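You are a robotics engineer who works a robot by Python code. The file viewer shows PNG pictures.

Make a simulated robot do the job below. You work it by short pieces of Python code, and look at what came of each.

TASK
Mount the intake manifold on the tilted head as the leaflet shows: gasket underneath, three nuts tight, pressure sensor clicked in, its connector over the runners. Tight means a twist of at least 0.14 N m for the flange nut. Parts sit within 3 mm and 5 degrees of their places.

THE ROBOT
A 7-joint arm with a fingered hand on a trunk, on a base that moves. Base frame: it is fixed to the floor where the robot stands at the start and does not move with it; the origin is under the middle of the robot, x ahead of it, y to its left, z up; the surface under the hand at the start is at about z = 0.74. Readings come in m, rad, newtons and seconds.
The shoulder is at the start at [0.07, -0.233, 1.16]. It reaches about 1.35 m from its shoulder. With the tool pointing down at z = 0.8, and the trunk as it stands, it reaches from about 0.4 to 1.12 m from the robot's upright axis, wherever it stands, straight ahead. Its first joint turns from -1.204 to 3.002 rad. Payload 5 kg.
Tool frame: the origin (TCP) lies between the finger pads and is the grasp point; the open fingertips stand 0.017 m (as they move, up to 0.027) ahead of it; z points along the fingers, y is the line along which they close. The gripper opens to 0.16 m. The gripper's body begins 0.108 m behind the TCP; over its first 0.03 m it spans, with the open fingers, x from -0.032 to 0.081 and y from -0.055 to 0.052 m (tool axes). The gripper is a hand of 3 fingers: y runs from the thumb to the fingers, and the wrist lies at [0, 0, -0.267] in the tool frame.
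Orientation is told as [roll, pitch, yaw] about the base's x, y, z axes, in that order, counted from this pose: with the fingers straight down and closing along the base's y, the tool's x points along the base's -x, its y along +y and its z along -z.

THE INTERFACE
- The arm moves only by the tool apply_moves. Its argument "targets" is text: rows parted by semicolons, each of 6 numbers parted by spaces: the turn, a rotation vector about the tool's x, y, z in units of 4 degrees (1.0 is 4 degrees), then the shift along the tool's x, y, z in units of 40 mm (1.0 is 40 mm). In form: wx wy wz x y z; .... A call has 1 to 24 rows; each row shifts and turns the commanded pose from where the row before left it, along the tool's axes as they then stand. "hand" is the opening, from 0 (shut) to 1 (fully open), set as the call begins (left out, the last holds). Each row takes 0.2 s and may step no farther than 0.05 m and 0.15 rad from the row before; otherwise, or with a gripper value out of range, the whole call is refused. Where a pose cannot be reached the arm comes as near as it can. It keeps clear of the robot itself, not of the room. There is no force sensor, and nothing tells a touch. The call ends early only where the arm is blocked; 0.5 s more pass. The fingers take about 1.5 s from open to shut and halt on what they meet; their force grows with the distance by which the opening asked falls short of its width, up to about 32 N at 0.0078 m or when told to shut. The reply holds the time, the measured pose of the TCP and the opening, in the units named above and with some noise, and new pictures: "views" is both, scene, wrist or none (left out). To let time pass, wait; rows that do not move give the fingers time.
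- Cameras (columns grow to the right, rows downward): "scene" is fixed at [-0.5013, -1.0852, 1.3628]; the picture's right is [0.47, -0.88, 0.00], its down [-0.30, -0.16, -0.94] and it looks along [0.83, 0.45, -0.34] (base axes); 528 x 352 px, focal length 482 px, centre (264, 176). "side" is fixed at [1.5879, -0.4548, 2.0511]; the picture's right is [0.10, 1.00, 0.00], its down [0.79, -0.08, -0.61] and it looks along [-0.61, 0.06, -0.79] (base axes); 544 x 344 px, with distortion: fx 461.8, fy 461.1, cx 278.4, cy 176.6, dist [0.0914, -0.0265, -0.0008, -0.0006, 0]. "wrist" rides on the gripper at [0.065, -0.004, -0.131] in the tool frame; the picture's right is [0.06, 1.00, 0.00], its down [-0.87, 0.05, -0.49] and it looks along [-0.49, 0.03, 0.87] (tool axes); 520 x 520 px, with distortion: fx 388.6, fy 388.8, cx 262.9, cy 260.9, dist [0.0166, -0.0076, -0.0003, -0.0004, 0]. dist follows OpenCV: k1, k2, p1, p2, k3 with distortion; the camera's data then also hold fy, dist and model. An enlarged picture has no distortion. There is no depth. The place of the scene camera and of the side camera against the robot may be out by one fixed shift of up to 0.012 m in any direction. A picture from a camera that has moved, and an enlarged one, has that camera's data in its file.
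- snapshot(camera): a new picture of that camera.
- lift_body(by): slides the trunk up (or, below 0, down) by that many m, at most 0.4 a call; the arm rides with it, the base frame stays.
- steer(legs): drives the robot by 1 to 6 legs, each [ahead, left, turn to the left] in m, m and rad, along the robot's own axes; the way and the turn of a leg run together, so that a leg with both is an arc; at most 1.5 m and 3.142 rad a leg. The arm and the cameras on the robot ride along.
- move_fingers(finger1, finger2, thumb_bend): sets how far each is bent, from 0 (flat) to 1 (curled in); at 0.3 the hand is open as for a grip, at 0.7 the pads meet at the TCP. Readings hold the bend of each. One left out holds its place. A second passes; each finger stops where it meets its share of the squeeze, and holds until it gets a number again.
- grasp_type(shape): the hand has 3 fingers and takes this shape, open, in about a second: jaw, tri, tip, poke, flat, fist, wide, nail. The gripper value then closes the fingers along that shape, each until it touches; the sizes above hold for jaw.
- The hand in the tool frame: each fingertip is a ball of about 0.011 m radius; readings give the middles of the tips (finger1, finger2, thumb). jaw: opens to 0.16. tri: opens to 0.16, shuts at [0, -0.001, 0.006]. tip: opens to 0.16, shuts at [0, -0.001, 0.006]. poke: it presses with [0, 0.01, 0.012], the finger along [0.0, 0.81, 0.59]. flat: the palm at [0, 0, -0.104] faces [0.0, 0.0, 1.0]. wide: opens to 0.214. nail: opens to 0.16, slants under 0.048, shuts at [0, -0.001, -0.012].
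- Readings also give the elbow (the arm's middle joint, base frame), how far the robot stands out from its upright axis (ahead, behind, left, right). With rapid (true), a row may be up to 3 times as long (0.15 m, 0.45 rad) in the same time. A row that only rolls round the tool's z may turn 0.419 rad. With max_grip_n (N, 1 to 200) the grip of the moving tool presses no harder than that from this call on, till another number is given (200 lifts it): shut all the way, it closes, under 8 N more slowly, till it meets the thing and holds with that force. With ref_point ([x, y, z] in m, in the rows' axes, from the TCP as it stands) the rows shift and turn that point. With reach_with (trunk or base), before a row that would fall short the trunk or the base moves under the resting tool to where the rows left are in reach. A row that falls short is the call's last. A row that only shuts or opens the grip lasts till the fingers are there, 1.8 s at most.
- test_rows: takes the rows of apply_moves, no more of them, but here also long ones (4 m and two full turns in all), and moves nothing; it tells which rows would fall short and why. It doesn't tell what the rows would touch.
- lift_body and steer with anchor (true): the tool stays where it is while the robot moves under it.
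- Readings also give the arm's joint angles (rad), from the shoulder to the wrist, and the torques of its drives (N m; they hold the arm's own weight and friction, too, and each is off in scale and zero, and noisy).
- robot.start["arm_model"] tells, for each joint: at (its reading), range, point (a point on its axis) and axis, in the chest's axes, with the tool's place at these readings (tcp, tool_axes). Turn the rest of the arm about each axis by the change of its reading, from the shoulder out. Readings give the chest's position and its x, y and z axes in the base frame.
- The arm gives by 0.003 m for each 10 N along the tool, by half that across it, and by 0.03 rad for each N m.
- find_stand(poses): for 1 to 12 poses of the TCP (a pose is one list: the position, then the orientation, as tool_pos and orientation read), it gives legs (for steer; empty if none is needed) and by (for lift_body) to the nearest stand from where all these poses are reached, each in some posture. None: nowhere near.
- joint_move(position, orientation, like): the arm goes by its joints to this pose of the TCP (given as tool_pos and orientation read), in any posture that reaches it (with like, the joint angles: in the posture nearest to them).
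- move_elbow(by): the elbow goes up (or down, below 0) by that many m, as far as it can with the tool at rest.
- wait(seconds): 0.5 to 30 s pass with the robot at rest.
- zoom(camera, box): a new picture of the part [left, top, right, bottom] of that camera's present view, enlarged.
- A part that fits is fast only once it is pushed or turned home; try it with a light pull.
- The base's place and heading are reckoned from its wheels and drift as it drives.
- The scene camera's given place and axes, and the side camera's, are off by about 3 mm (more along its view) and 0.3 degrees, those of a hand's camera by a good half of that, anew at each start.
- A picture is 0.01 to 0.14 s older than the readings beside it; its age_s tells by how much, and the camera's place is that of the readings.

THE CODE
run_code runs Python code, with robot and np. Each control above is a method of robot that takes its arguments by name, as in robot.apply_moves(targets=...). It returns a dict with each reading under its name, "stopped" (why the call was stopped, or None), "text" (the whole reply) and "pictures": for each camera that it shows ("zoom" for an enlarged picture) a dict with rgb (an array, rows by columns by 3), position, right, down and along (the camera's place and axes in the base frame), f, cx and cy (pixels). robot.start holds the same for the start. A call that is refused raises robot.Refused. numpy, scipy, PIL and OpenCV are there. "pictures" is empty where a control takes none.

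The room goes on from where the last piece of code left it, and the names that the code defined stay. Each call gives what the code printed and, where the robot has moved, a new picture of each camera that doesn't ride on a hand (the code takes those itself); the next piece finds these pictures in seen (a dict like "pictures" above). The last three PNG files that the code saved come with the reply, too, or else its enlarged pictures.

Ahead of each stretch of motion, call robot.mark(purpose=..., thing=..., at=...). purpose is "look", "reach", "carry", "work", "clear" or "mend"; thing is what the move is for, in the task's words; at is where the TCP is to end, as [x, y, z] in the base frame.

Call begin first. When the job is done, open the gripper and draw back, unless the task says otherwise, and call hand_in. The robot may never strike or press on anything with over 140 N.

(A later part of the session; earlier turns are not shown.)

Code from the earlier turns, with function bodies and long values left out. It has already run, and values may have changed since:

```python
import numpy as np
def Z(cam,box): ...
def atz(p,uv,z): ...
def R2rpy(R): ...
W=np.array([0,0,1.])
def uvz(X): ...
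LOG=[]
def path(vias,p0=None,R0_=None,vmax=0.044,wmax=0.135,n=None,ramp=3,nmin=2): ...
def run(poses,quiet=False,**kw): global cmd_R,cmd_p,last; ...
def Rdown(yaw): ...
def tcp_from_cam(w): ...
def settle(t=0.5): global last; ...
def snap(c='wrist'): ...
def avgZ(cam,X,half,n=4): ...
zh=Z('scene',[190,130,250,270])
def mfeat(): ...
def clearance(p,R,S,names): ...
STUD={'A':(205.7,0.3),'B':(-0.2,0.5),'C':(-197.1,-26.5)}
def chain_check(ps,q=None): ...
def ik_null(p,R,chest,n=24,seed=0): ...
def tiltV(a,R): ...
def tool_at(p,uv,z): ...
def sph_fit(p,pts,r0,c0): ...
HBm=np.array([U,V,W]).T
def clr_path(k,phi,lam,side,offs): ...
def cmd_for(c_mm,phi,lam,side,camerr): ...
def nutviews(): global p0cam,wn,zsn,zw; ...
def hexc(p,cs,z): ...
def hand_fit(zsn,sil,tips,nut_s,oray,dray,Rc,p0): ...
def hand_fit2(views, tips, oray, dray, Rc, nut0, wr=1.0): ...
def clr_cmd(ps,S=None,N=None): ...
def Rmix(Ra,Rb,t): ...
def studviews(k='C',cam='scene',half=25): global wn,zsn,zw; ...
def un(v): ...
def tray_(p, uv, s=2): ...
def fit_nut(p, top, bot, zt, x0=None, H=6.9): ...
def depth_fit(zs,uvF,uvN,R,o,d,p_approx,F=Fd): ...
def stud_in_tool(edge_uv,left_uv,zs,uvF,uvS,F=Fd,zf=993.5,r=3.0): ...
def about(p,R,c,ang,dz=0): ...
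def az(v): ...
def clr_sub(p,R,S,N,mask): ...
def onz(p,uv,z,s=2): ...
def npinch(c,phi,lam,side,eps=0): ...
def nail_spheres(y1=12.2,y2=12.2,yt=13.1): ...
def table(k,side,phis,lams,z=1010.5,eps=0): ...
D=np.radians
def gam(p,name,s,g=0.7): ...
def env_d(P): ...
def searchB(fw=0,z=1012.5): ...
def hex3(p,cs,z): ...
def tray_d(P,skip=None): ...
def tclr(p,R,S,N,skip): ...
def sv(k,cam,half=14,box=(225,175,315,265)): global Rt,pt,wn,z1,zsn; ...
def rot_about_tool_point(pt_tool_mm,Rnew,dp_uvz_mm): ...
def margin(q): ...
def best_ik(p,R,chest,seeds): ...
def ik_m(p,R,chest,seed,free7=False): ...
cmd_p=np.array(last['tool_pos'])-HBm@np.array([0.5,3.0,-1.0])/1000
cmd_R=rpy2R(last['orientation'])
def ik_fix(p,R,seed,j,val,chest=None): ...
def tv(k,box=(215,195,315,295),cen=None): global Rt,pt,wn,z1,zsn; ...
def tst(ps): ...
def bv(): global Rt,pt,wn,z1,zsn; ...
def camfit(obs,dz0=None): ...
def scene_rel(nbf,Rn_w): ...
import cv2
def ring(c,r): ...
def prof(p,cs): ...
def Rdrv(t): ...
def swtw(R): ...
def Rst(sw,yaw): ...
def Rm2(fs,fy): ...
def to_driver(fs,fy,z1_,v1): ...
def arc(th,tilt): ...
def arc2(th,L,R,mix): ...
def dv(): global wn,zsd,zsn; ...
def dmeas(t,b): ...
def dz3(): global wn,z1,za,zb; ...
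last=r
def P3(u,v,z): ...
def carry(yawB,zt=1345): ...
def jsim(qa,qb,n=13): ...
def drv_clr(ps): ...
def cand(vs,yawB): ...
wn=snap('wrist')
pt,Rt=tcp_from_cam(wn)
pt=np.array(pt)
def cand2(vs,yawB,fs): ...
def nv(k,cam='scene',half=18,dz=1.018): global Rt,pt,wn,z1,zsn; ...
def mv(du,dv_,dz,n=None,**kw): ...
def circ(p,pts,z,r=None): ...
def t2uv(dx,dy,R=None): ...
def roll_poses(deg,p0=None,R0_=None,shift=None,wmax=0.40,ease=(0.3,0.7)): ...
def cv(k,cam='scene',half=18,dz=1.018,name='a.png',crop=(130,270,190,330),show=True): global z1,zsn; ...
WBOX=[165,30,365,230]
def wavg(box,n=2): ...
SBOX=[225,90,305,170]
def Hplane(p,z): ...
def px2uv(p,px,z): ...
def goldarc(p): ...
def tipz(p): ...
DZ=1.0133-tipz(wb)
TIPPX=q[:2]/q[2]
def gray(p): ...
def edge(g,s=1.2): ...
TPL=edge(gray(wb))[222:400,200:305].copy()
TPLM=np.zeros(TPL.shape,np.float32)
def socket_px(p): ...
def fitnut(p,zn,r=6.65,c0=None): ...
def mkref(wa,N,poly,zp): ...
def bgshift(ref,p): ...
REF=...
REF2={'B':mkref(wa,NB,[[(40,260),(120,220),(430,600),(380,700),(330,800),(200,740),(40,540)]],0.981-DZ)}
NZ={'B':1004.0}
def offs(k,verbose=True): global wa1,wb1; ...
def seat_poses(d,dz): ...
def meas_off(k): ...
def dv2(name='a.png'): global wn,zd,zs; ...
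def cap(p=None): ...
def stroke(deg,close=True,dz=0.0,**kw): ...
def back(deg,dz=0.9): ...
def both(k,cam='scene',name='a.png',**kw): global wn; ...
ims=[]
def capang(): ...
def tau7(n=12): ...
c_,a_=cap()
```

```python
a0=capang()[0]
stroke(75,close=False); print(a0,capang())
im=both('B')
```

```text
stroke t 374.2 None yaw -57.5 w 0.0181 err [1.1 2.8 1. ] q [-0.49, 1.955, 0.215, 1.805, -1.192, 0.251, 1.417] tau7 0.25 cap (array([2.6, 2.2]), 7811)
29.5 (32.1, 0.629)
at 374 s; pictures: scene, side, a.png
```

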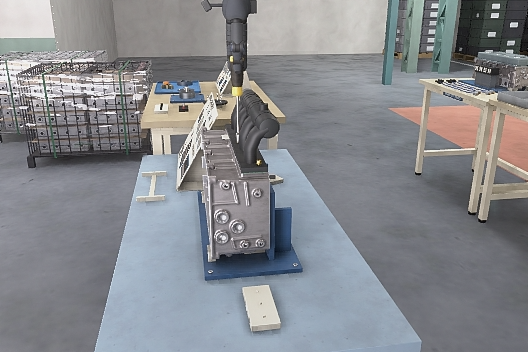

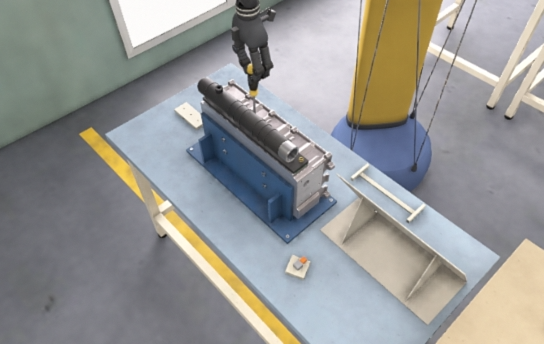

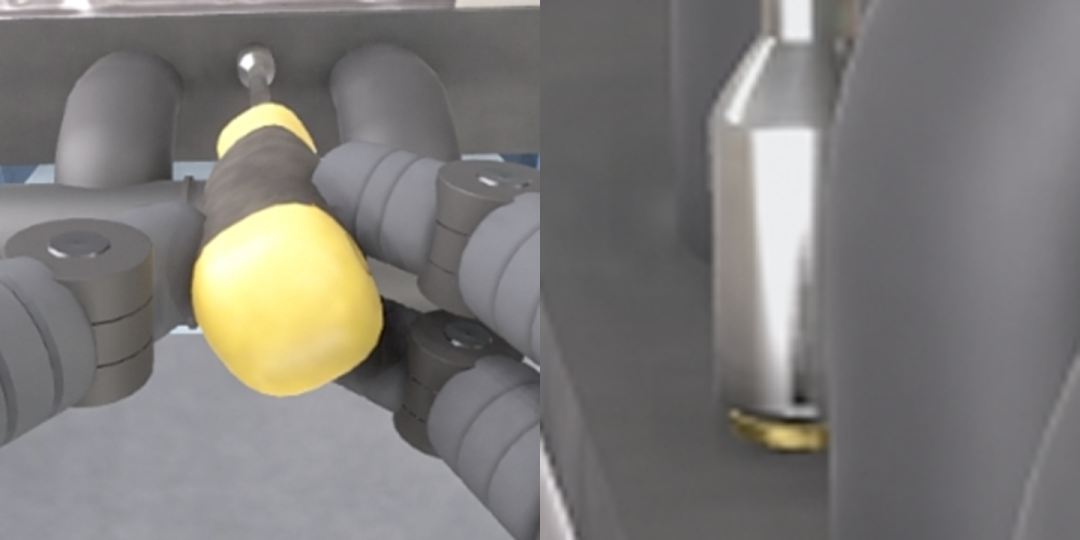

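```python
for L_ in LOG[-8:]: print(L_['clock'],L_['width'],L_['fingertips'],L_['joint torques'])
wn=snap('wrist'); gam(wn,'c.png',2,0.8)
c_=cmd_p+HBm@np.array([6,3.5,3])/1000
za=avgZ('scene',c_,24,2); gam(za,'a.png',2,0.8)
zb=avgZ('side',c_,22,2); gam(zb,'b.png',2,0.7)
```

```text
342.4 0.0242 [[0.0144, 0.0217, 0.0056], [-0.0151, 0.0193, 0.0061], [0.0006, -0.0252, 0.0051]] [27.4, 36.34, 18.44, -4.77, 0.34, -0.02, 0.26]
348.0 0.0498 [[0.015, 0.0349, 0.0062], [-0.0152, 0.0354, 0.0053], [0.0, -0.035, 0.0045]] [32.38, 32.06, 8.66, -7.44, 0.35, -0.03, -0.02]
353.2 0.023 [[0.0141, 0.0237, 0.0059], [-0.015, 0.018, 0.0063], [0.0001, -0.0228, 0.0036]] [27.26, 38.22, 17.52, -3.01, 0.31, -0.18, 0.08]
358.4 0.0484 [[0.0147, 0.0347, 0.0068], [-0.0147, 0.0357, 0.0067], [0.0004, -0.037, 0.0044]] [32.63, 30.72, 8.81, -7.67, 0.26, 0.05, -0.07]
363.4 0.022 [[0.0147, 0.0201, 0.0067], [-0.0152, 0.0228, 0.0067], [0.0001, -0.0234, 0.004]] [27.3, 39.03, 20.14, -3.46, 0.39, -0.34, 0.11]
368.3 0.0486 [[0.0154, 0.0348, 0.0067], [-0.0152, 0.0355, 0.0057], [0.0001, -0.0359, 0.0044]] [31.62, 30.68, 8.04, -9.22, 0.2, -0.17, 0.13]
372.5 0.0226 [[0.0144, 0.0208, 0.0053], [-0.0146, 0.0236, 0.0079], [-0.0002, -0.0224, 0.0054]] [29.74, 38.71, 16.88, -5.01, 0.01, -0.13, 0.19]
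374.2 0.0181 [[0.0141, 0.017, 0.0067], [-0.0153, 0.0175, 0.0055], [0.0006, -0.0192, 0.0038]] [25.5, 36.86, 18.25, -2.33, 0.67, -0.09, 0.25]
at 374 s; pictures: c.png, a.png, b.png
```

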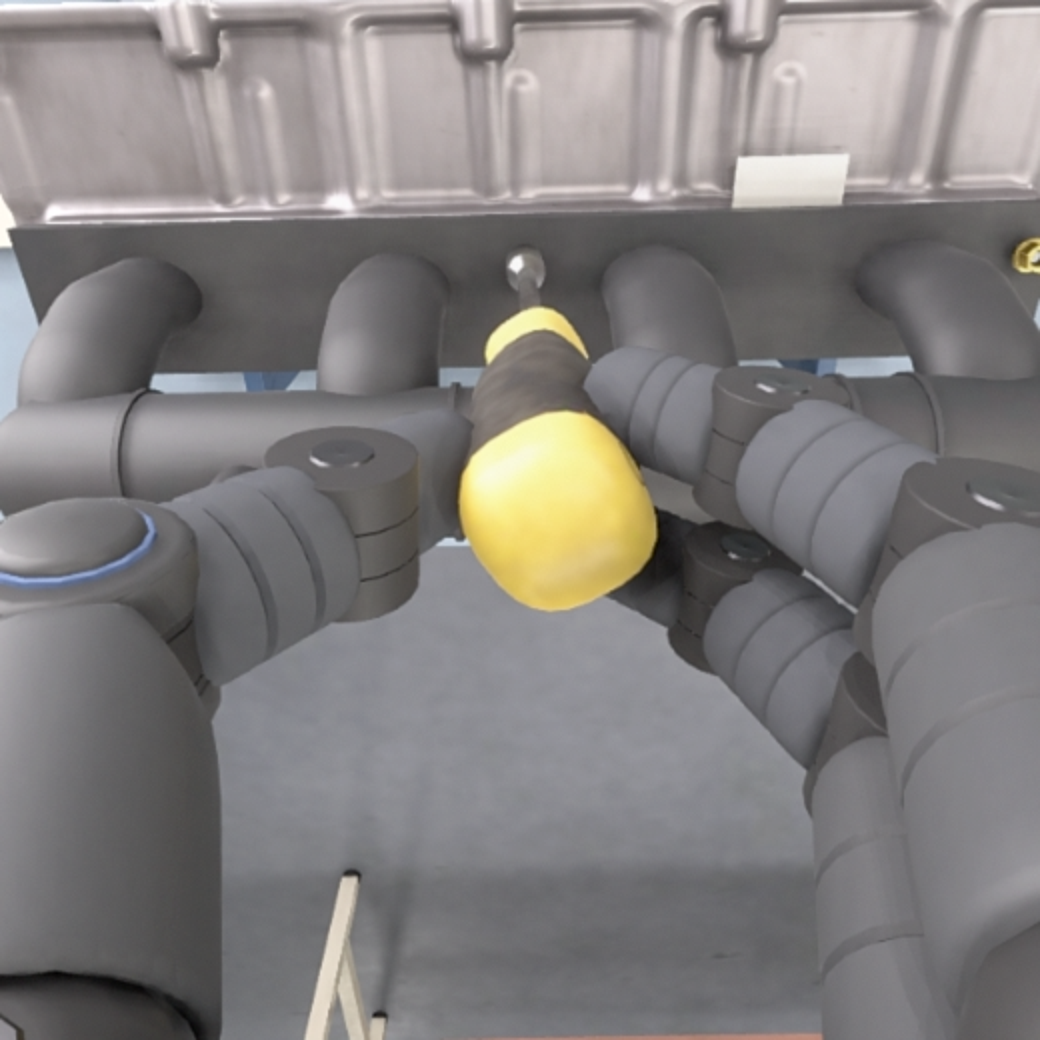

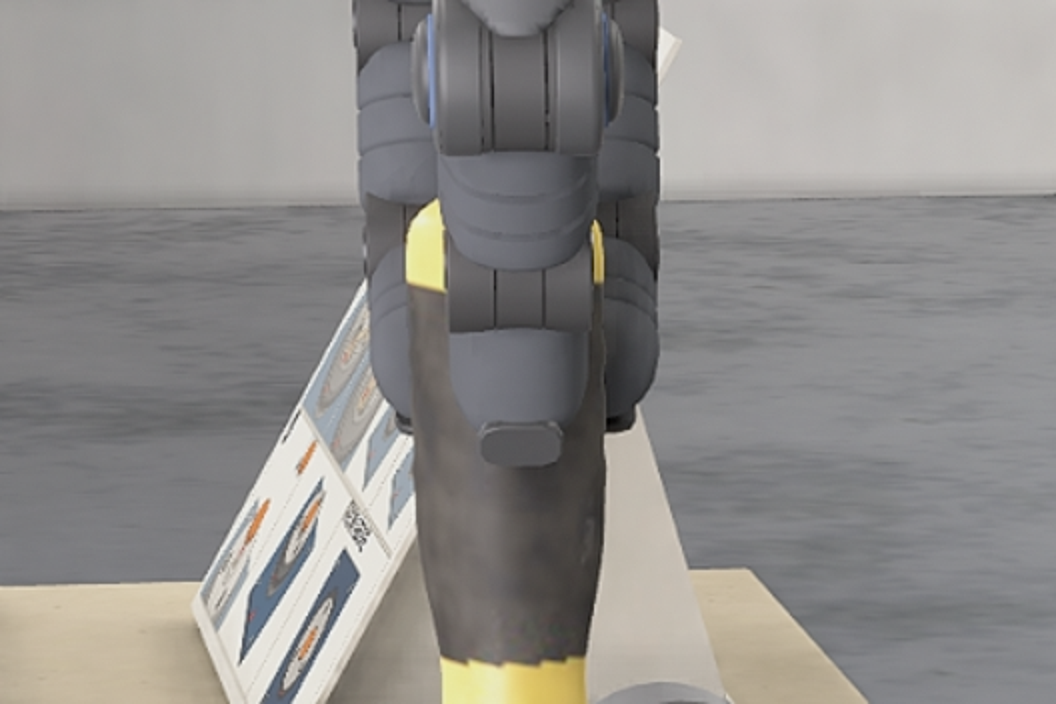

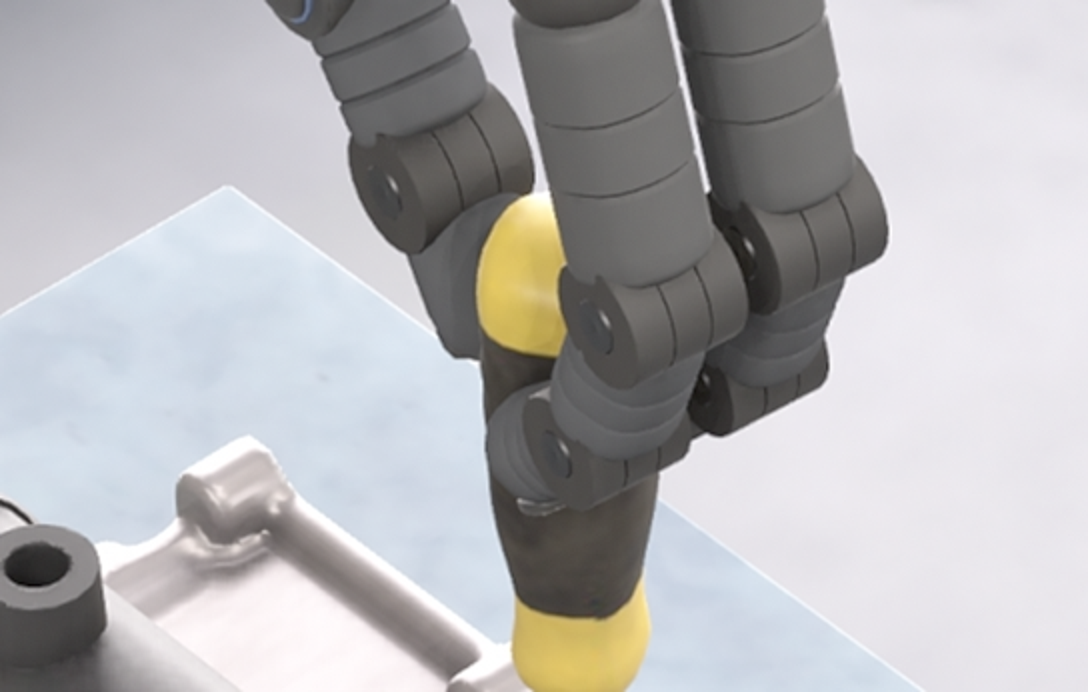

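```python
for i in range(3):
    r=settle(0.5); print(r['clock'],r['width'],r['joint torques'][6],r['joint angles'][6],round(np.degrees(r['orientation'][2]),2))
print(capang())
print([ (L_['clock'],L_['joint torques'][6]) for L_ in LOG[-30:]])
```

```text
374.7 0.0177 0.25 1.414 -57.58
375.2 0.0177 0.2 1.414 -57.41
375.7 0.0177 0.29 1.414 -57.41
(31.8, 0.632)
[(300.6, 0.16), (301.8, 0.16), (302.7, 0.02), (303.4, 0.08), (310.1, 0.12), (311.1, 0.33), (311.8, 0.09), (312.9, -0.01), (316.1, 0.13), (318.7, 0.24), (322.7, 0.15), (323.3, 0.14), (324.3, 0.08), (325.6, 0.21), (326.3, 0.26), (327.0, -0.02), (331.0, 0.18), (332.1, 0.06), (336.6, 0.18), (342.4, 0.26), (348.0, -0.02), (353.2, 0.08), (358.4, -0.07), (363.4, 0.11), (368.3, 0.13), (372.5, 0.19), (374.2, 0.25), (374.7, 0.25), (375.2, 0.2), (375.7, 0.29)]
at 376 s; pictures: scene, side, 1766_zoom.png
```

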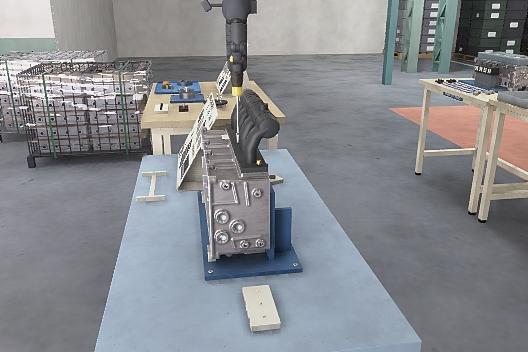

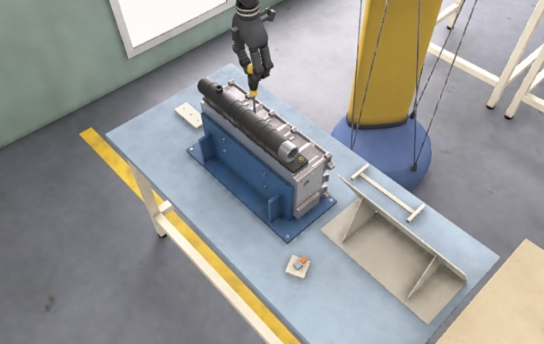

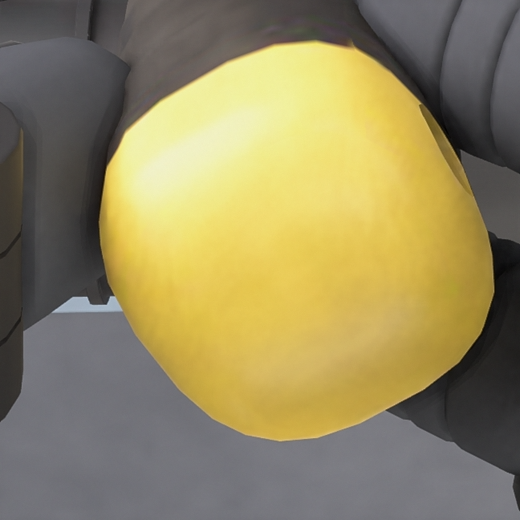

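```python
def turn(deg,nread=2):
    a0=capang()[0]
    ps=roll_poses(deg,wmax=0.25,ease=(0.5,)); t=tst(ps); assert t.startswith('every'),t
    run(ps,quiet=True); v=[last['joint torques'][6]]
    for i in range(nread-1): v.append(settle(0.5)['joint torques'][6])
    r=last; ye=(np.degrees(r['orientation'][2]-R2rpy(cmd_R)[2])+180)%360-180
    print('t',r['clock'],r['stopped'],'yaw',round(np.degrees(r['orientation'][2]),1),'lag',round(ye,2),'w',r['width'],'q7',r['joint angles'][6],'tau7',v,'handle angle',a0,'->',capang(),'cap',cap(),r['fingertips'])
turn(40); im=both('B')
```

```text
t 377.3 None yaw -97.8 lag 0.2 w 0.0178 q7 2.105 tau7 [0.06, 0.22] handle angle 31.8 -> (38.9, 0.528) cap (array([1.7, 2.9]), 7709) [[0.0141, 0.017, 0.0067], [-0.0154, 0.0193, 0.006], [-0.0001, -0.0202, 0.0043]]
at 377 s; pictures: scene, side, a.png
```

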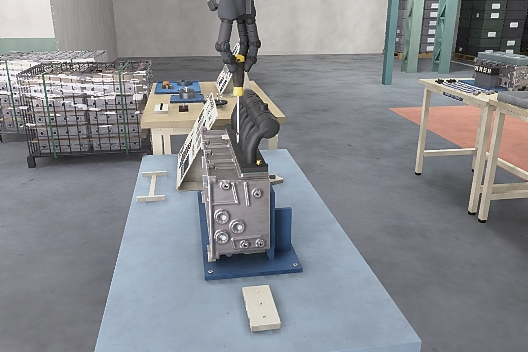

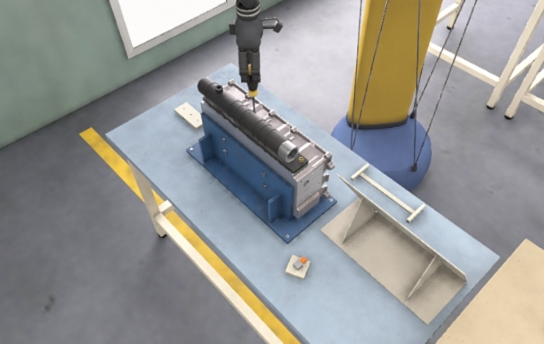

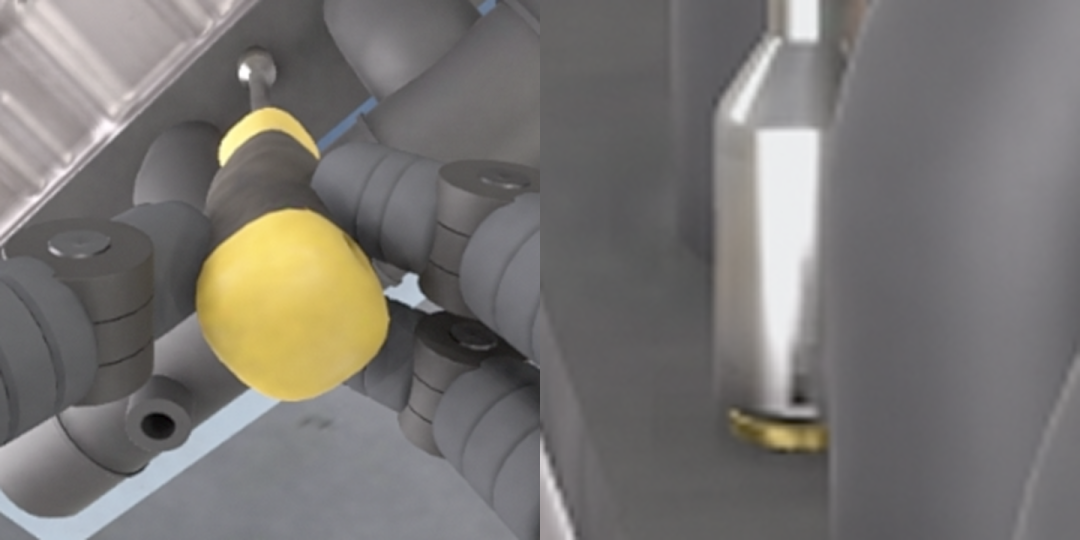

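```python
turn(42); im=both('B')
```

```text
t 378.9 None yaw -139.6 lag 0.43 w 0.019 q7 2.833 tau7 [0.01, 0.24] handle angle 38.8 -> (86.1, 0.434) cap (array([-3.6,  2.6]), 7444) [[0.0152, 0.0126, 0.0036], [-0.0145, 0.0242, 0.0063], [-0.0002, -0.021, 0.0054]]
at 379 s; pictures: scene, side, a.png
```

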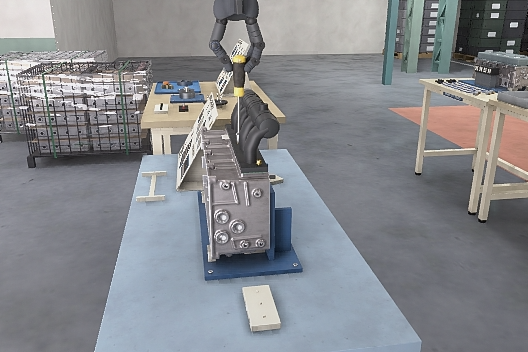

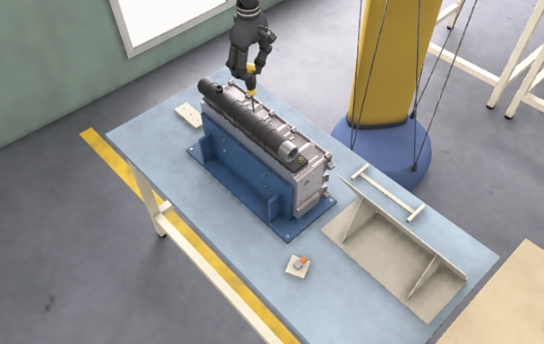

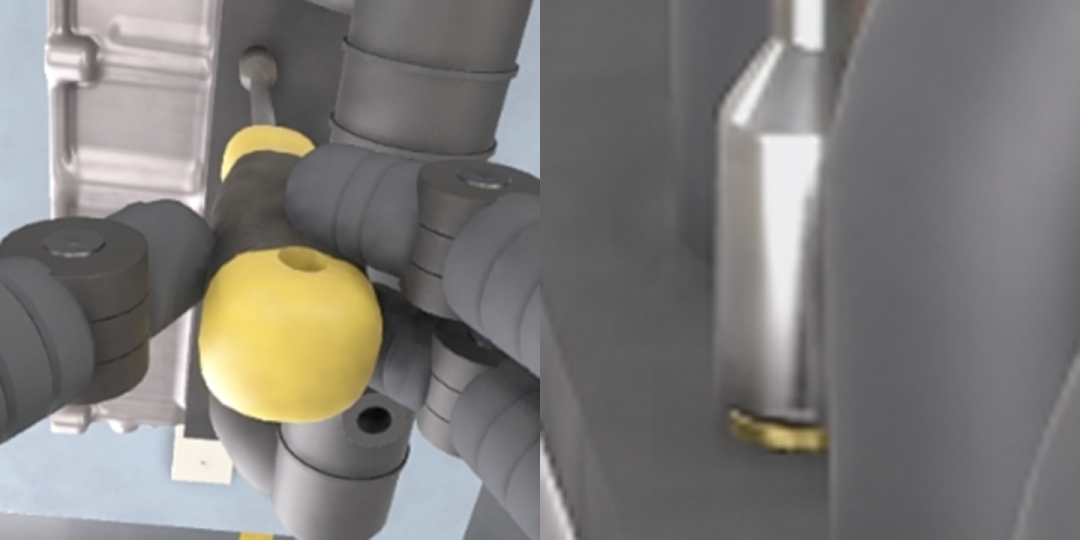

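```python
back(180,dz=0.3); a_open=capang(); print(a_open)
c_,a_=cap(); assert np.linalg.norm(c_)<5
run([(cmd_p,cmd_R)],hand=0,max_grip_n=20,quiet=True); print(last['width'],last['fingertips'])
turn(50); im=both('B')
```

```text
back t 382.6 None yaw 40.0 err [-0.1  3.8 -0.6] q [-0.449, 2.215, -0.108, 1.841, -0.817, 0.386, -0.159] cap (array([ 1. , -1.6]), 7888)
(77.0, 0.478)
0.0222 [[0.0146, 0.0233, 0.0051], [-0.015, 0.0213, 0.0059], [0.0003, -0.0216, 0.0046]]
t 386.5 None yaw -8.7 lag 1.29 w 0.0218 q7 0.637 tau7 [0.9, 0.47] handle angle 0.2 -> (7.8, 0.603) cap (array([0.6, 1.2]), 7918) [[0.0152, 0.021, 0.0061], [-0.015, 0.0213, 0.0059], [0.0003, -0.0216, 0.0046]]
at 386 s; pictures: scene, side, a.png
```

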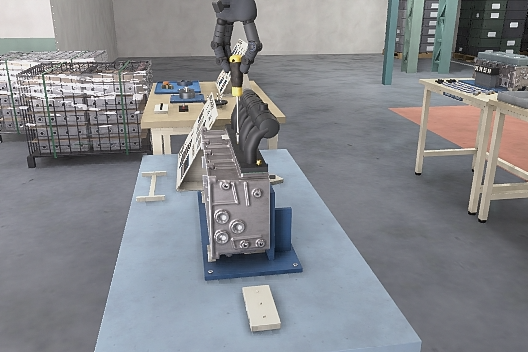

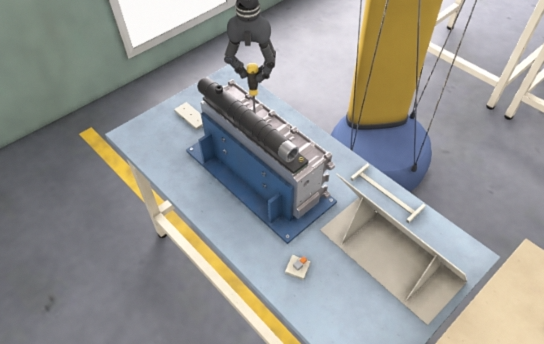

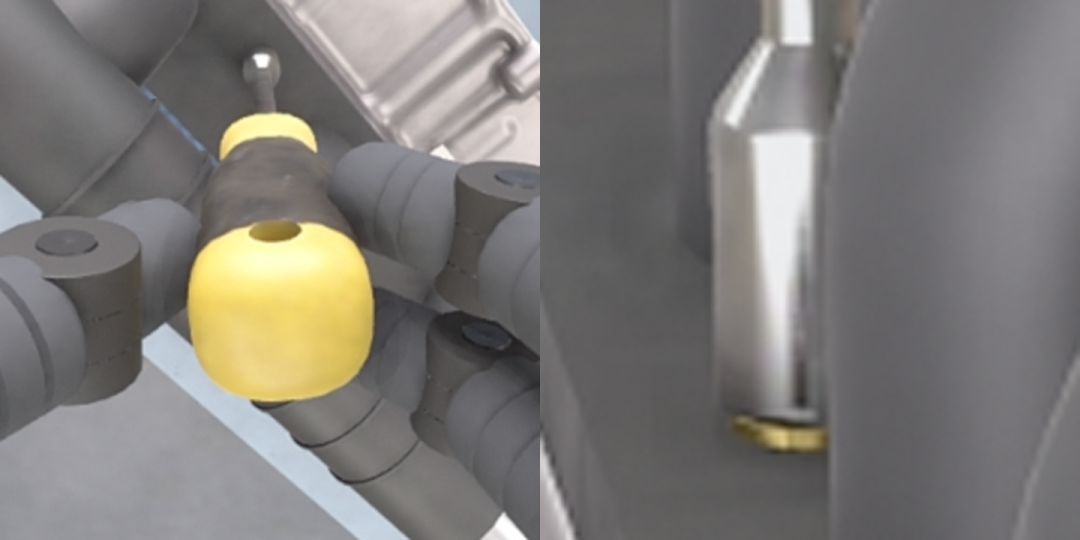

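```python
def hole_zoom(name='b.png'):
    global zh,pt,Rt
    w_=snap('wrist'); pt,Rt=tcp_from_cam(w_); pt=np.array(pt)
    zh=Z('wrist',[210,200,330,320]); gam(zh,name,1.5,0.95)
hole_zoom()
print(uvz(cmd_p),np.degrees(R2rpy(cmd_R)))
pB_seat=cmd_p.copy(); yB=R2rpy(cmd_R)[2]
def carry_to(k,yaw_deg,zt=1230,vout=36,y_from=None):
    u0,v0,z0=uvz(cmd_p)*1000; u1,v1=STUD[k][0]-6.2,STUD[k][1]-6.0
    ya=R2rpy(cmd_R)[2] if y_from is None else y_from; yb=D(yaw_deg); s=np.sign(u1-u0)
    f=lambda t:Rdown(ya+D(5)+(yb-ya-D(5))*t)
    first=[(P3(u0,v0,z0+1),Rdown(ya+D(3))),(P3(u0,v0,z0+6),Rdown(ya+D(5))),(P3(u0,v0,z0+14),Rdown(ya+D(5)))]
    vias=[(P3(u0+s*8,v0+14,z0+32),f(0.1)),(P3(u0+s*50,vout,zt+10),f(0.3)),(P3((u0+u1)/2,vout+4,zt+12),f(0.5)),(P3(u1-s*45,vout,zt+10),f(0.7)),(P3(u1-s*8,v1+12,zt+5),f(0.9)),(P3(u1,v1,zt),f(1))]
    return first,vias
first,vias=carry_to('A',198)
ps=first+path(vias,p0=first[-1][0],R0_=first[-1][1],wmax=0.25,ramp=2)
print(len(ps),tst(ps)); print(drv_clr(ps)); print(chain_check(ps)[-1])
```

```text
[-0.0059 -0.0058  1.2002] [  0.   0. -10.]
19 every row is in reach
[('flange', -5), ('flange', 0), ('flange', 8), ('flange', 13), ('runner', 23), ('runner', 23), ('runner', 25), ('runner', 29), ('runner', 32), ('runner', 40), ('flange', 43), ('runner', 40), ('runner', 31), ('runner', 28), ('runner', 22), ('runner', 18), ('runner', 18), ('runner', 19), ('runner', 19)]
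[-0.7345  2.5656  0.035   1.6586 -0.5476  0.5958 -2.6059  0.    ]
at 386 s; pictures: scene, side, b.png
```

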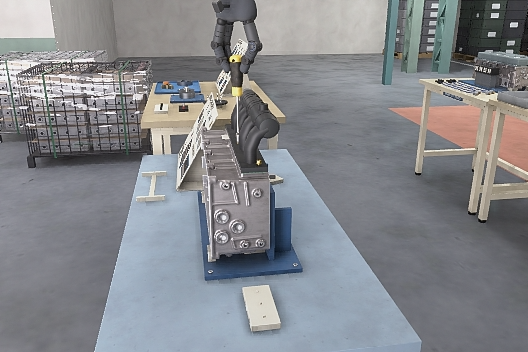

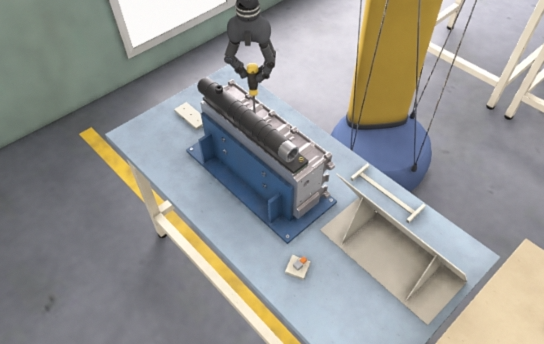

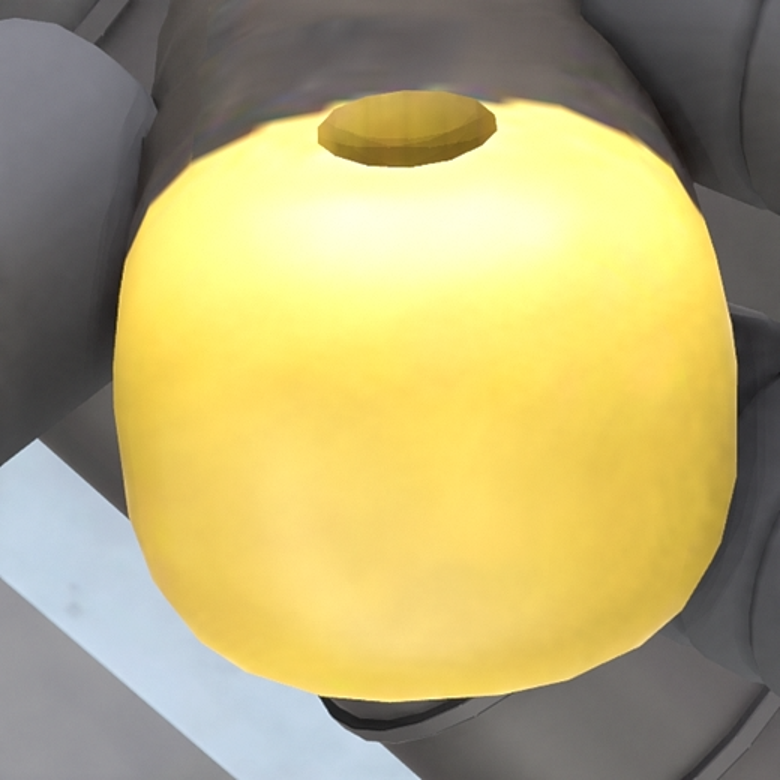

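```python
def alpha(e1,e2,l,r,s=1.5):
    a=onz(zh,e1,-10,s); b=onz(zh,e2,-10,s); c=(a+b)/2; m=(onz(zh,l,-14,s)+onz(zh,r,-14,s))/2
    return round(float(np.degrees(np.arctan2(b[0]-a[0],b[1]-a[1]))),1),round(float(np.degrees(np.arcsin((m[1]-c[1])/14.4))),1)
print(alpha((318,135),(497,124),(114,385),(737,425)))
first,vias=carry_to('A',198)
u0,v0,z0=uvz(cmd_p)*1000
first=first+[(P3(u0,v0+1,z0+22),first[-1][1])]
ps=first+path(vias,p0=first[-1][0],R0_=first[-1][1],wmax=0.25,ramp=2)
t=tst(ps); print(len(ps),t); assert t.startswith('every')
robot.mark(purpose='carry',thing='nut driver',at=[float(x) for x in ps[-1][0]])
run(ps,rapid=True,max_grip_n=10)
hole_zoom('c.png')
wb=wavg(SBOX); wa=wavg(WBOX); gam(wa,'a.png',2,0.8)
zsn=avgZ('side',P3(*STUD['A'][:2],1018),14,3); 
a=cv2.resize(wb['rgb'][120:400,120:400],(700,700),interpolation=cv2.INTER_CUBIC); b=cv2.resize(zsn['rgb'][2:342,102:442].astype(np.float32),(700,700),interpolation=cv2.INTER_CUBIC)
gam({'rgb':np.clip(np.concatenate([a,b],1),0,255)},'b.png',1,0.7)
```

```text
(7.4, 8.0)
20 every row is in reach
t 390.9 stopped None uvz [ 0.2008 -0.0013  1.2294] rpy [   0.17    0.06 -161.86] w 0.0228 | err mm [ 1.29  4.35 -0.6 ] deg [-0.15 -0.11  0.14]
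   q [-0.74, 2.435, 0.213, 1.669, -0.787, 0.518, -2.712] elbow [0.3468, -0.3321, 1.8255] trunk [-0.921, 0.019]
   tips [[0.0151, 0.022, 0.0068], [-0.015, 0.0213, 0.0059], [-0.0001, -0.0225, 0.0052]] tau [42.31, 20.77, 11.97, -9.95, 0.2, -0.16, 0.1]
at 391 s; pictures: scene, side, c.png, a.png, b.png
```

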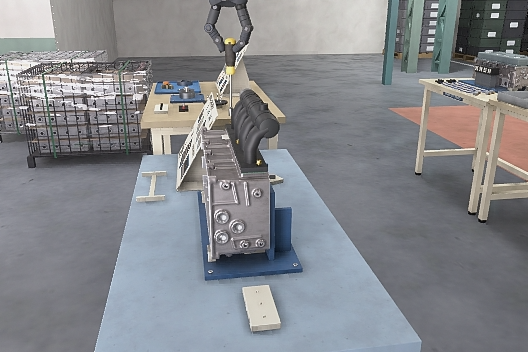

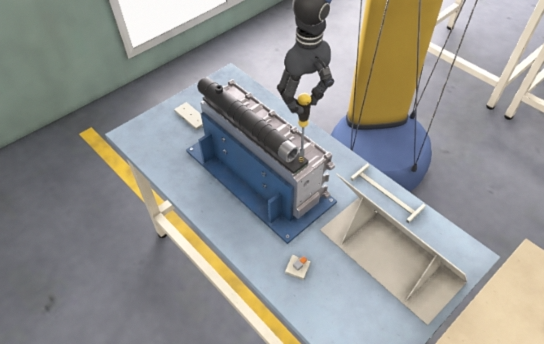

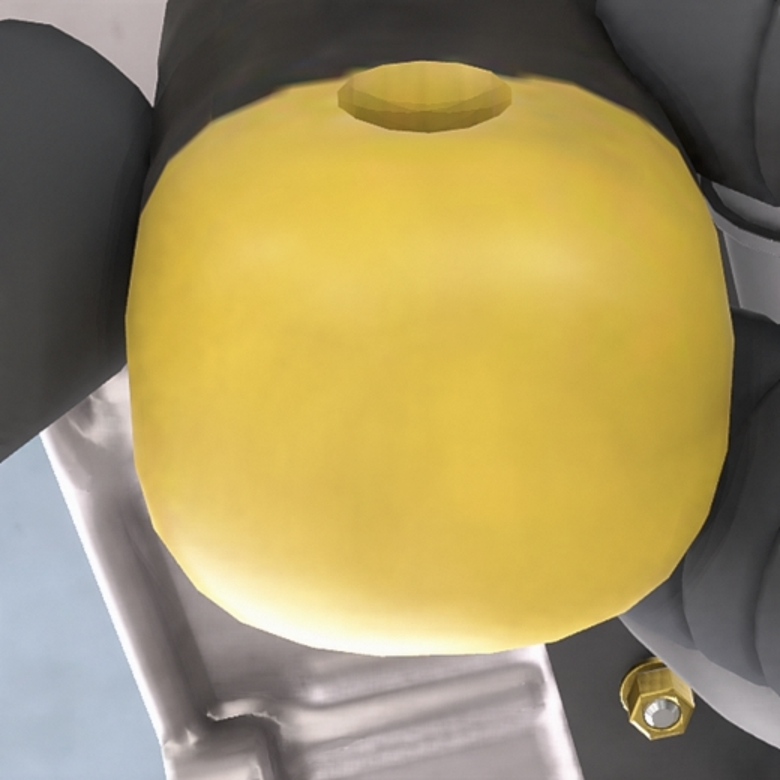

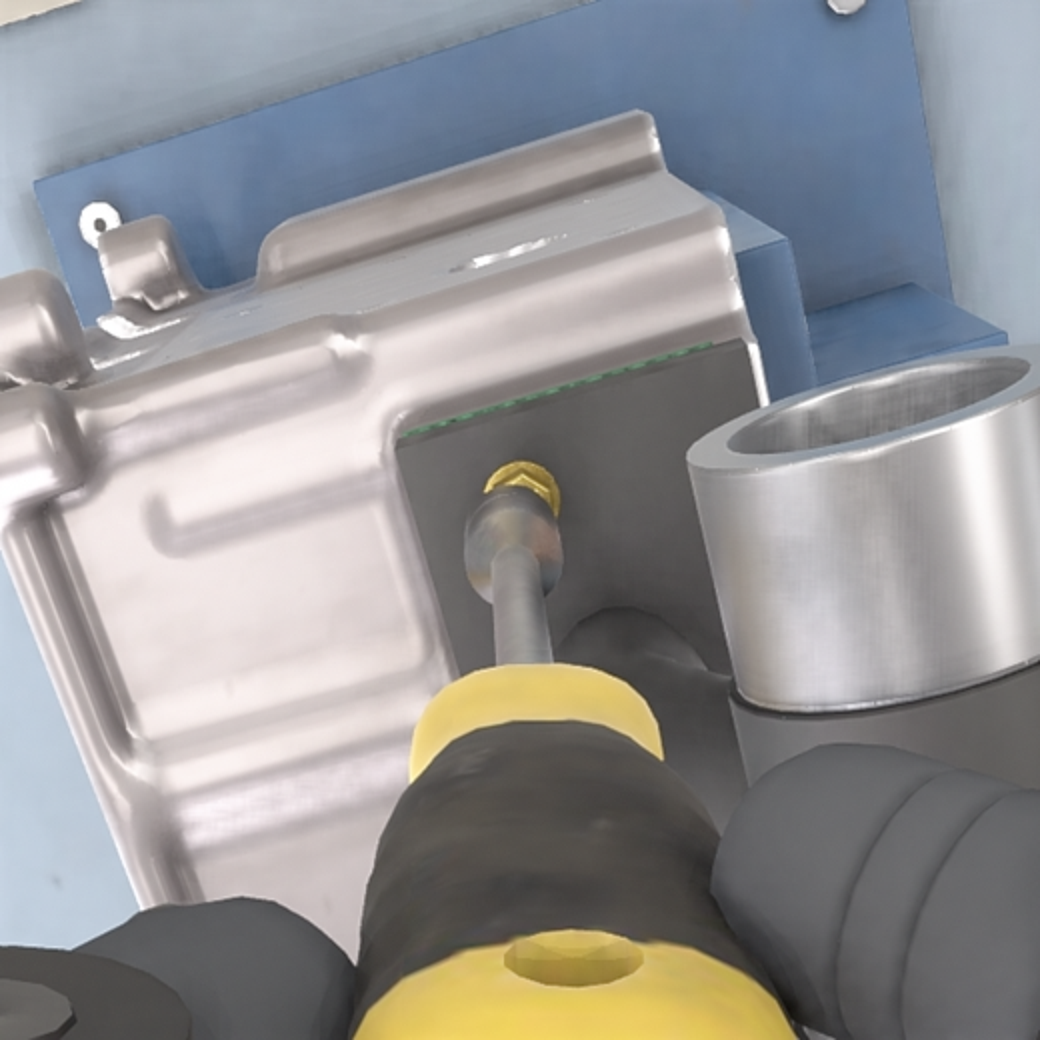

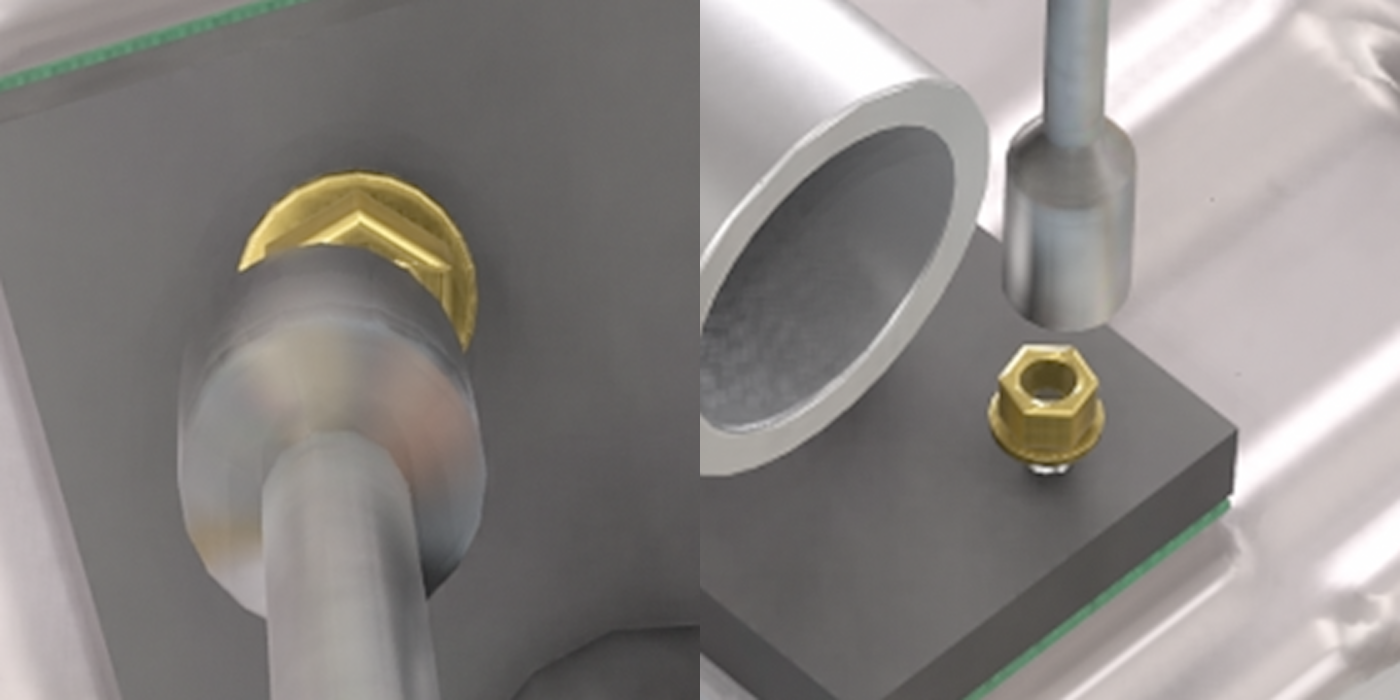

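```python
print(alpha((338,97),(511,98),(126,330),(734,350)))
sp=lambda x,y:((x-700+0.5)*340/700-0.5+102,(y+0.5)*340/700-0.5+2)
nutS=uvz(atz(zsn,sp(1049,381),1.0126))*1000; print('nut side',nutS)
px,sc=socket_px(wb); print(px,sc,'manual tip top', np.array([330,244])/2.5+120)
NZ['A']=1004.8
fn=fitnut(wb,NZ['A']/1000-DZ); print(fn)
for dzt in (-3,0,3):
    zt=tipz(wb)+dzt/1000; tip=px2uv(wb,px,zt)[0]; d=fn[0]-tip
    ts=uvz(atz(zsn,sp(1067,287),zt+DZ))*1000
    print(round((zt+DZ)*1000,1),'wrist nut-tip',np.round(d,2),'side nut-tip',np.round((nutS-ts)[:2],2))
```

```text
(3.2, 4.6)
nut side [ 205.5518    0.4371 1012.6   ]
[250.5666 275.6637] 0.3091171085834503 manual tip top [252.  217.6]
(array([198.8235,  -4.7549]), array([0.04, 0.46]), 29)
1028.6 wrist nut-tip [-0.29 -1.65] side nut-tip [-0.5  -1.51]
1031.6 wrist nut-tip [-0.87 -1.5 ] side nut-tip [-2.23  0.36]
1034.6 wrist nut-tip [-1.44 -1.36] side nut-tip [-3.95  2.22]
at 391 s; pictures: none, as the robot has not moved
```

```python
TIPL=0.335
def tipz(p): return p['position'][2]-TIPL
def set_tpl(wb,c):
    global TPL,TIPPX,TOFF
    TIPPX=np.array(c,float); TOFF=np.int32(np.round(TIPPX-[251.9,262.5]))
    TPL=edge(gray(wb))[222+TOFF[1]:400+TOFF[1],200+TOFF[0]:305+TOFF[0]].copy()
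def socket_px(p):
    e=edge(gray(p)); r=cv2.matchTemplate(e[182+TOFF[1]:440+TOFF[1],160+TOFF[0]:345+TOFF[0]],TPL,cv2.TM_CCOEFF_NORMED,mask=TPLM)
    r=np.nan_to_num(r,nan=0,posinf=0,neginf=0); iy,ix=np.unravel_index(np.argmax(r[1:-1,1:-1]),r[1:-1,1:-1].shape); iy+=1; ix+=1
    sub=lambda a,b,c:0.5*(a-c)/(a-2*b+c)
    d=np.array([ix+sub(*r[iy,ix-1:ix+2])-40,iy+sub(*r[iy-1:iy+2,ix])-40])
    return TIPPX+d*1.04,float(r[iy,ix])
set_tpl(wb,(252.6,277.8))
NA=fn[0]
REF['A']=mkref(wa,NA,[[(375,450),(420,445),(470,640),(425,650)],[(560,620),(600,590),(680,610),(680,640),(600,630),(570,655)]],0.999-DZ)
REF2['A']=mkref(wa,NA,[[(90,420),(370,330),(370,450),(420,660),(370,780),(330,900),(190,860),(60,540)]],0.981-DZ)
def cva(name='a.png'):
    global zsn
    zsn=avgZ('side',P3(*STUD['A'][:2],1018),14,3)
    a=cv2.resize(np.asarray(wb1['rgb'],np.float32)[120:400,120:400],(600,600),interpolation=cv2.INTER_CUBIC); b=cv2.resize(zsn['rgb'][70:270,172:372].astype(np.float32),(600,600),interpolation=cv2.INTER_CUBIC)
    gam({'rgb':np.clip(np.concatenate([a,b],1),0,255)},name,1,0.7)
print(meas_off('A'))
robot.mark(purpose='carry',thing='nut driver',at=[float(x) for x in cmd_p-W*0.014])
mv(0.7,-1.0,-13.7,n=3); d=meas_off('A'); cva()
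```

```text
bg [ 0.13 -1.49] 1.0; bg [ 0.13 -1.5 ] 1.0; gold (array([ 0.13, -1.5 ]), array([0.04, 0.46]), 29) | sock px [252.6 277.8] 1.0 tip z 1028.1
[ 0.1319 -1.4933]
t 392.0 stopped None uvz [ 0.2028 -0.0032  1.216 ] rpy [   0.06    0.06 -161.92] w 0.0228 | err mm [ 2.56  3.48 -0.3 ] deg [-0.04 -0.07  0.08]
   q [-0.766, 2.435, 0.216, 1.66, -0.771, 0.51, -2.705] elbow [0.3536, -0.3304, 1.8161] trunk [-0.921, 0.019]
   tips [[0.0151, 0.022, 0.0068], [-0.015, 0.0213, 0.0059], [-0.0001, -0.0225, 0.0052]] tau [42.85, 21.98, 12.14, -8.39, 0.3, -0.44, 0.01]
 bg [ 1.35 -1.43] 0.63; bg [-3.76 -1.15] 0.75; gold (array([-3.79, -1.26]), array([0.04, 0.52]), 15) | sock px [252.8 274.4] 0.88 tip z 1014.3
at 392 s; pictures: scene, side, a.png
```

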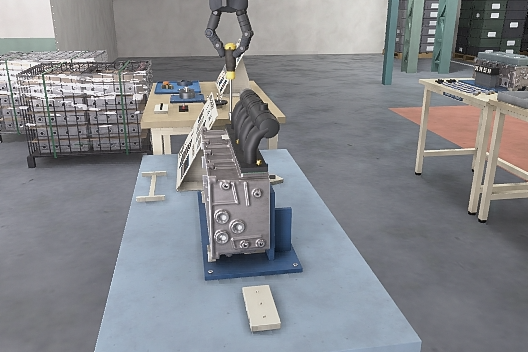

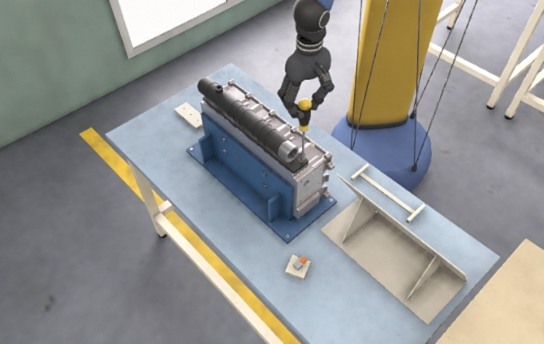

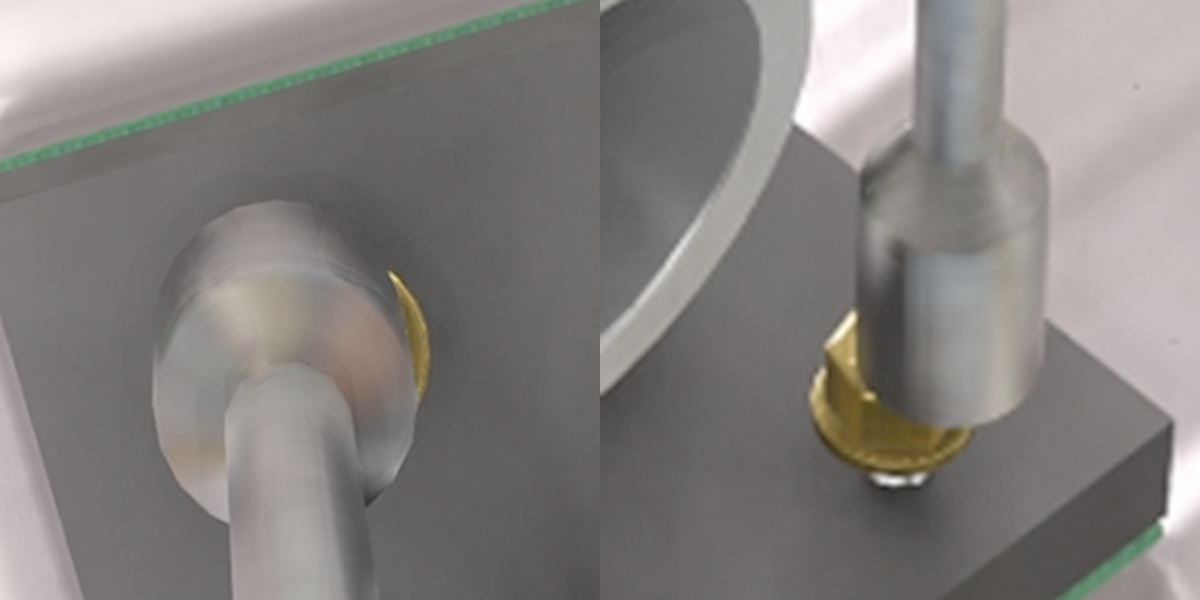

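```python
del REF['A']
mv(-3.1,-1.0,-0.3,n=2,quiet=True); d=meas_off('A'); cva()
```

```text
bg [ 0.98 -0.49] 0.84; gold (array([ 0.96, -0.24]), array([0.04, 0.35]), 26) | sock px [252.4 274.7] 0.91 tip z 1013.8
at 393 s; pictures: scene, side, a.png
```

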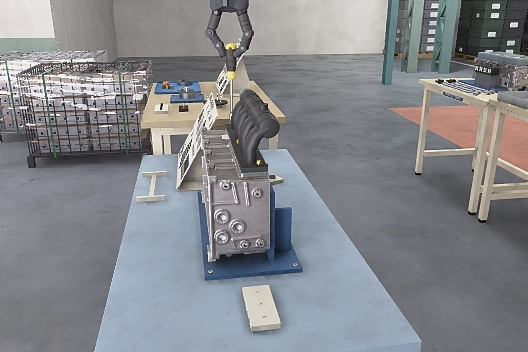

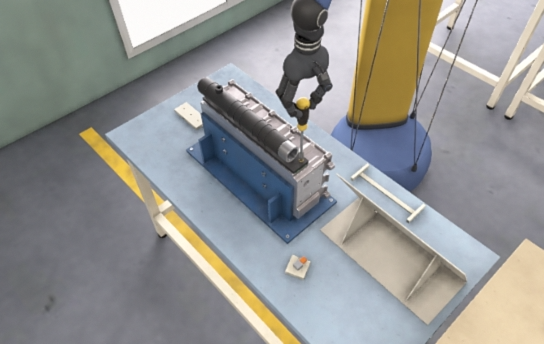

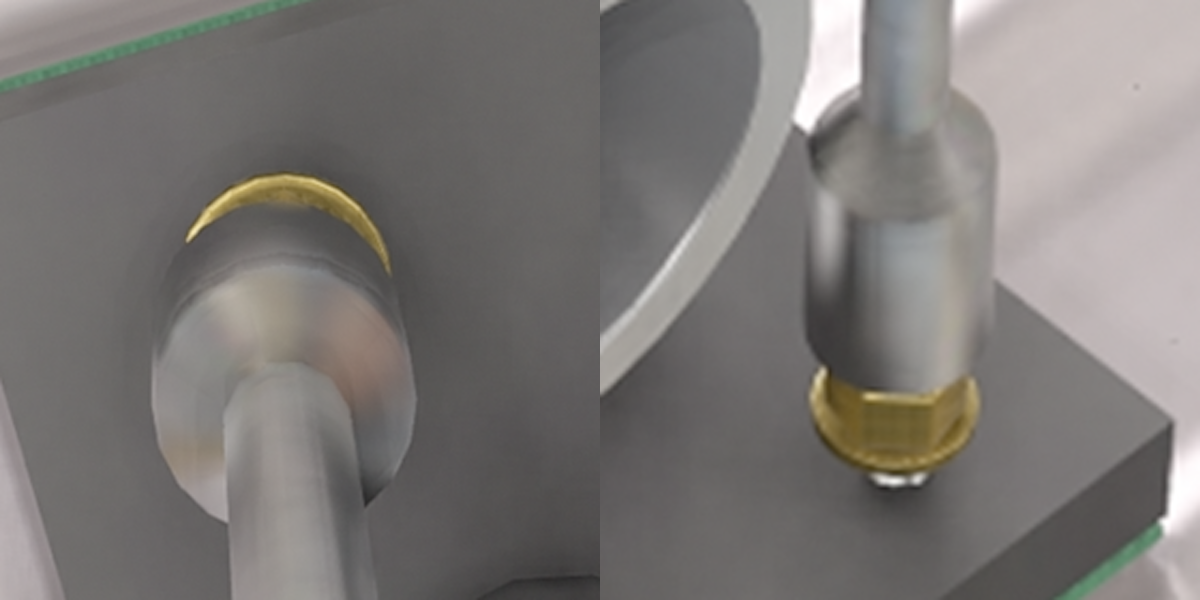

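```python
def meas_off(k):
    o,g=offs(k); o=list(o)+([g] if g is not None and (not len(o) or np.linalg.norm(g-o[0])<0.6) else []); return np.mean(o,0)
mv(0.5,-0.3,-0.6,n=2,quiet=True); d=meas_off('A'); print(d)
if np.linalg.norm(d)<0.55:
    robot.mark(purpose='work',thing='right flange nut',at=[float(x) for x in cmd_p-W*0.007])
    mv(0,0,-3.2,n=2); d=meas_off('A')
cva()
```

```text
bg [1.09 0.39] 0.83; gold (array([1.05, 0.2 ]), array([0.02, 0.46]), 25) | sock px [252.5 276.6] 0.91 tip z 1014.7
[1.0683 0.2959]
at 393 s; pictures: scene, side, a.png
```

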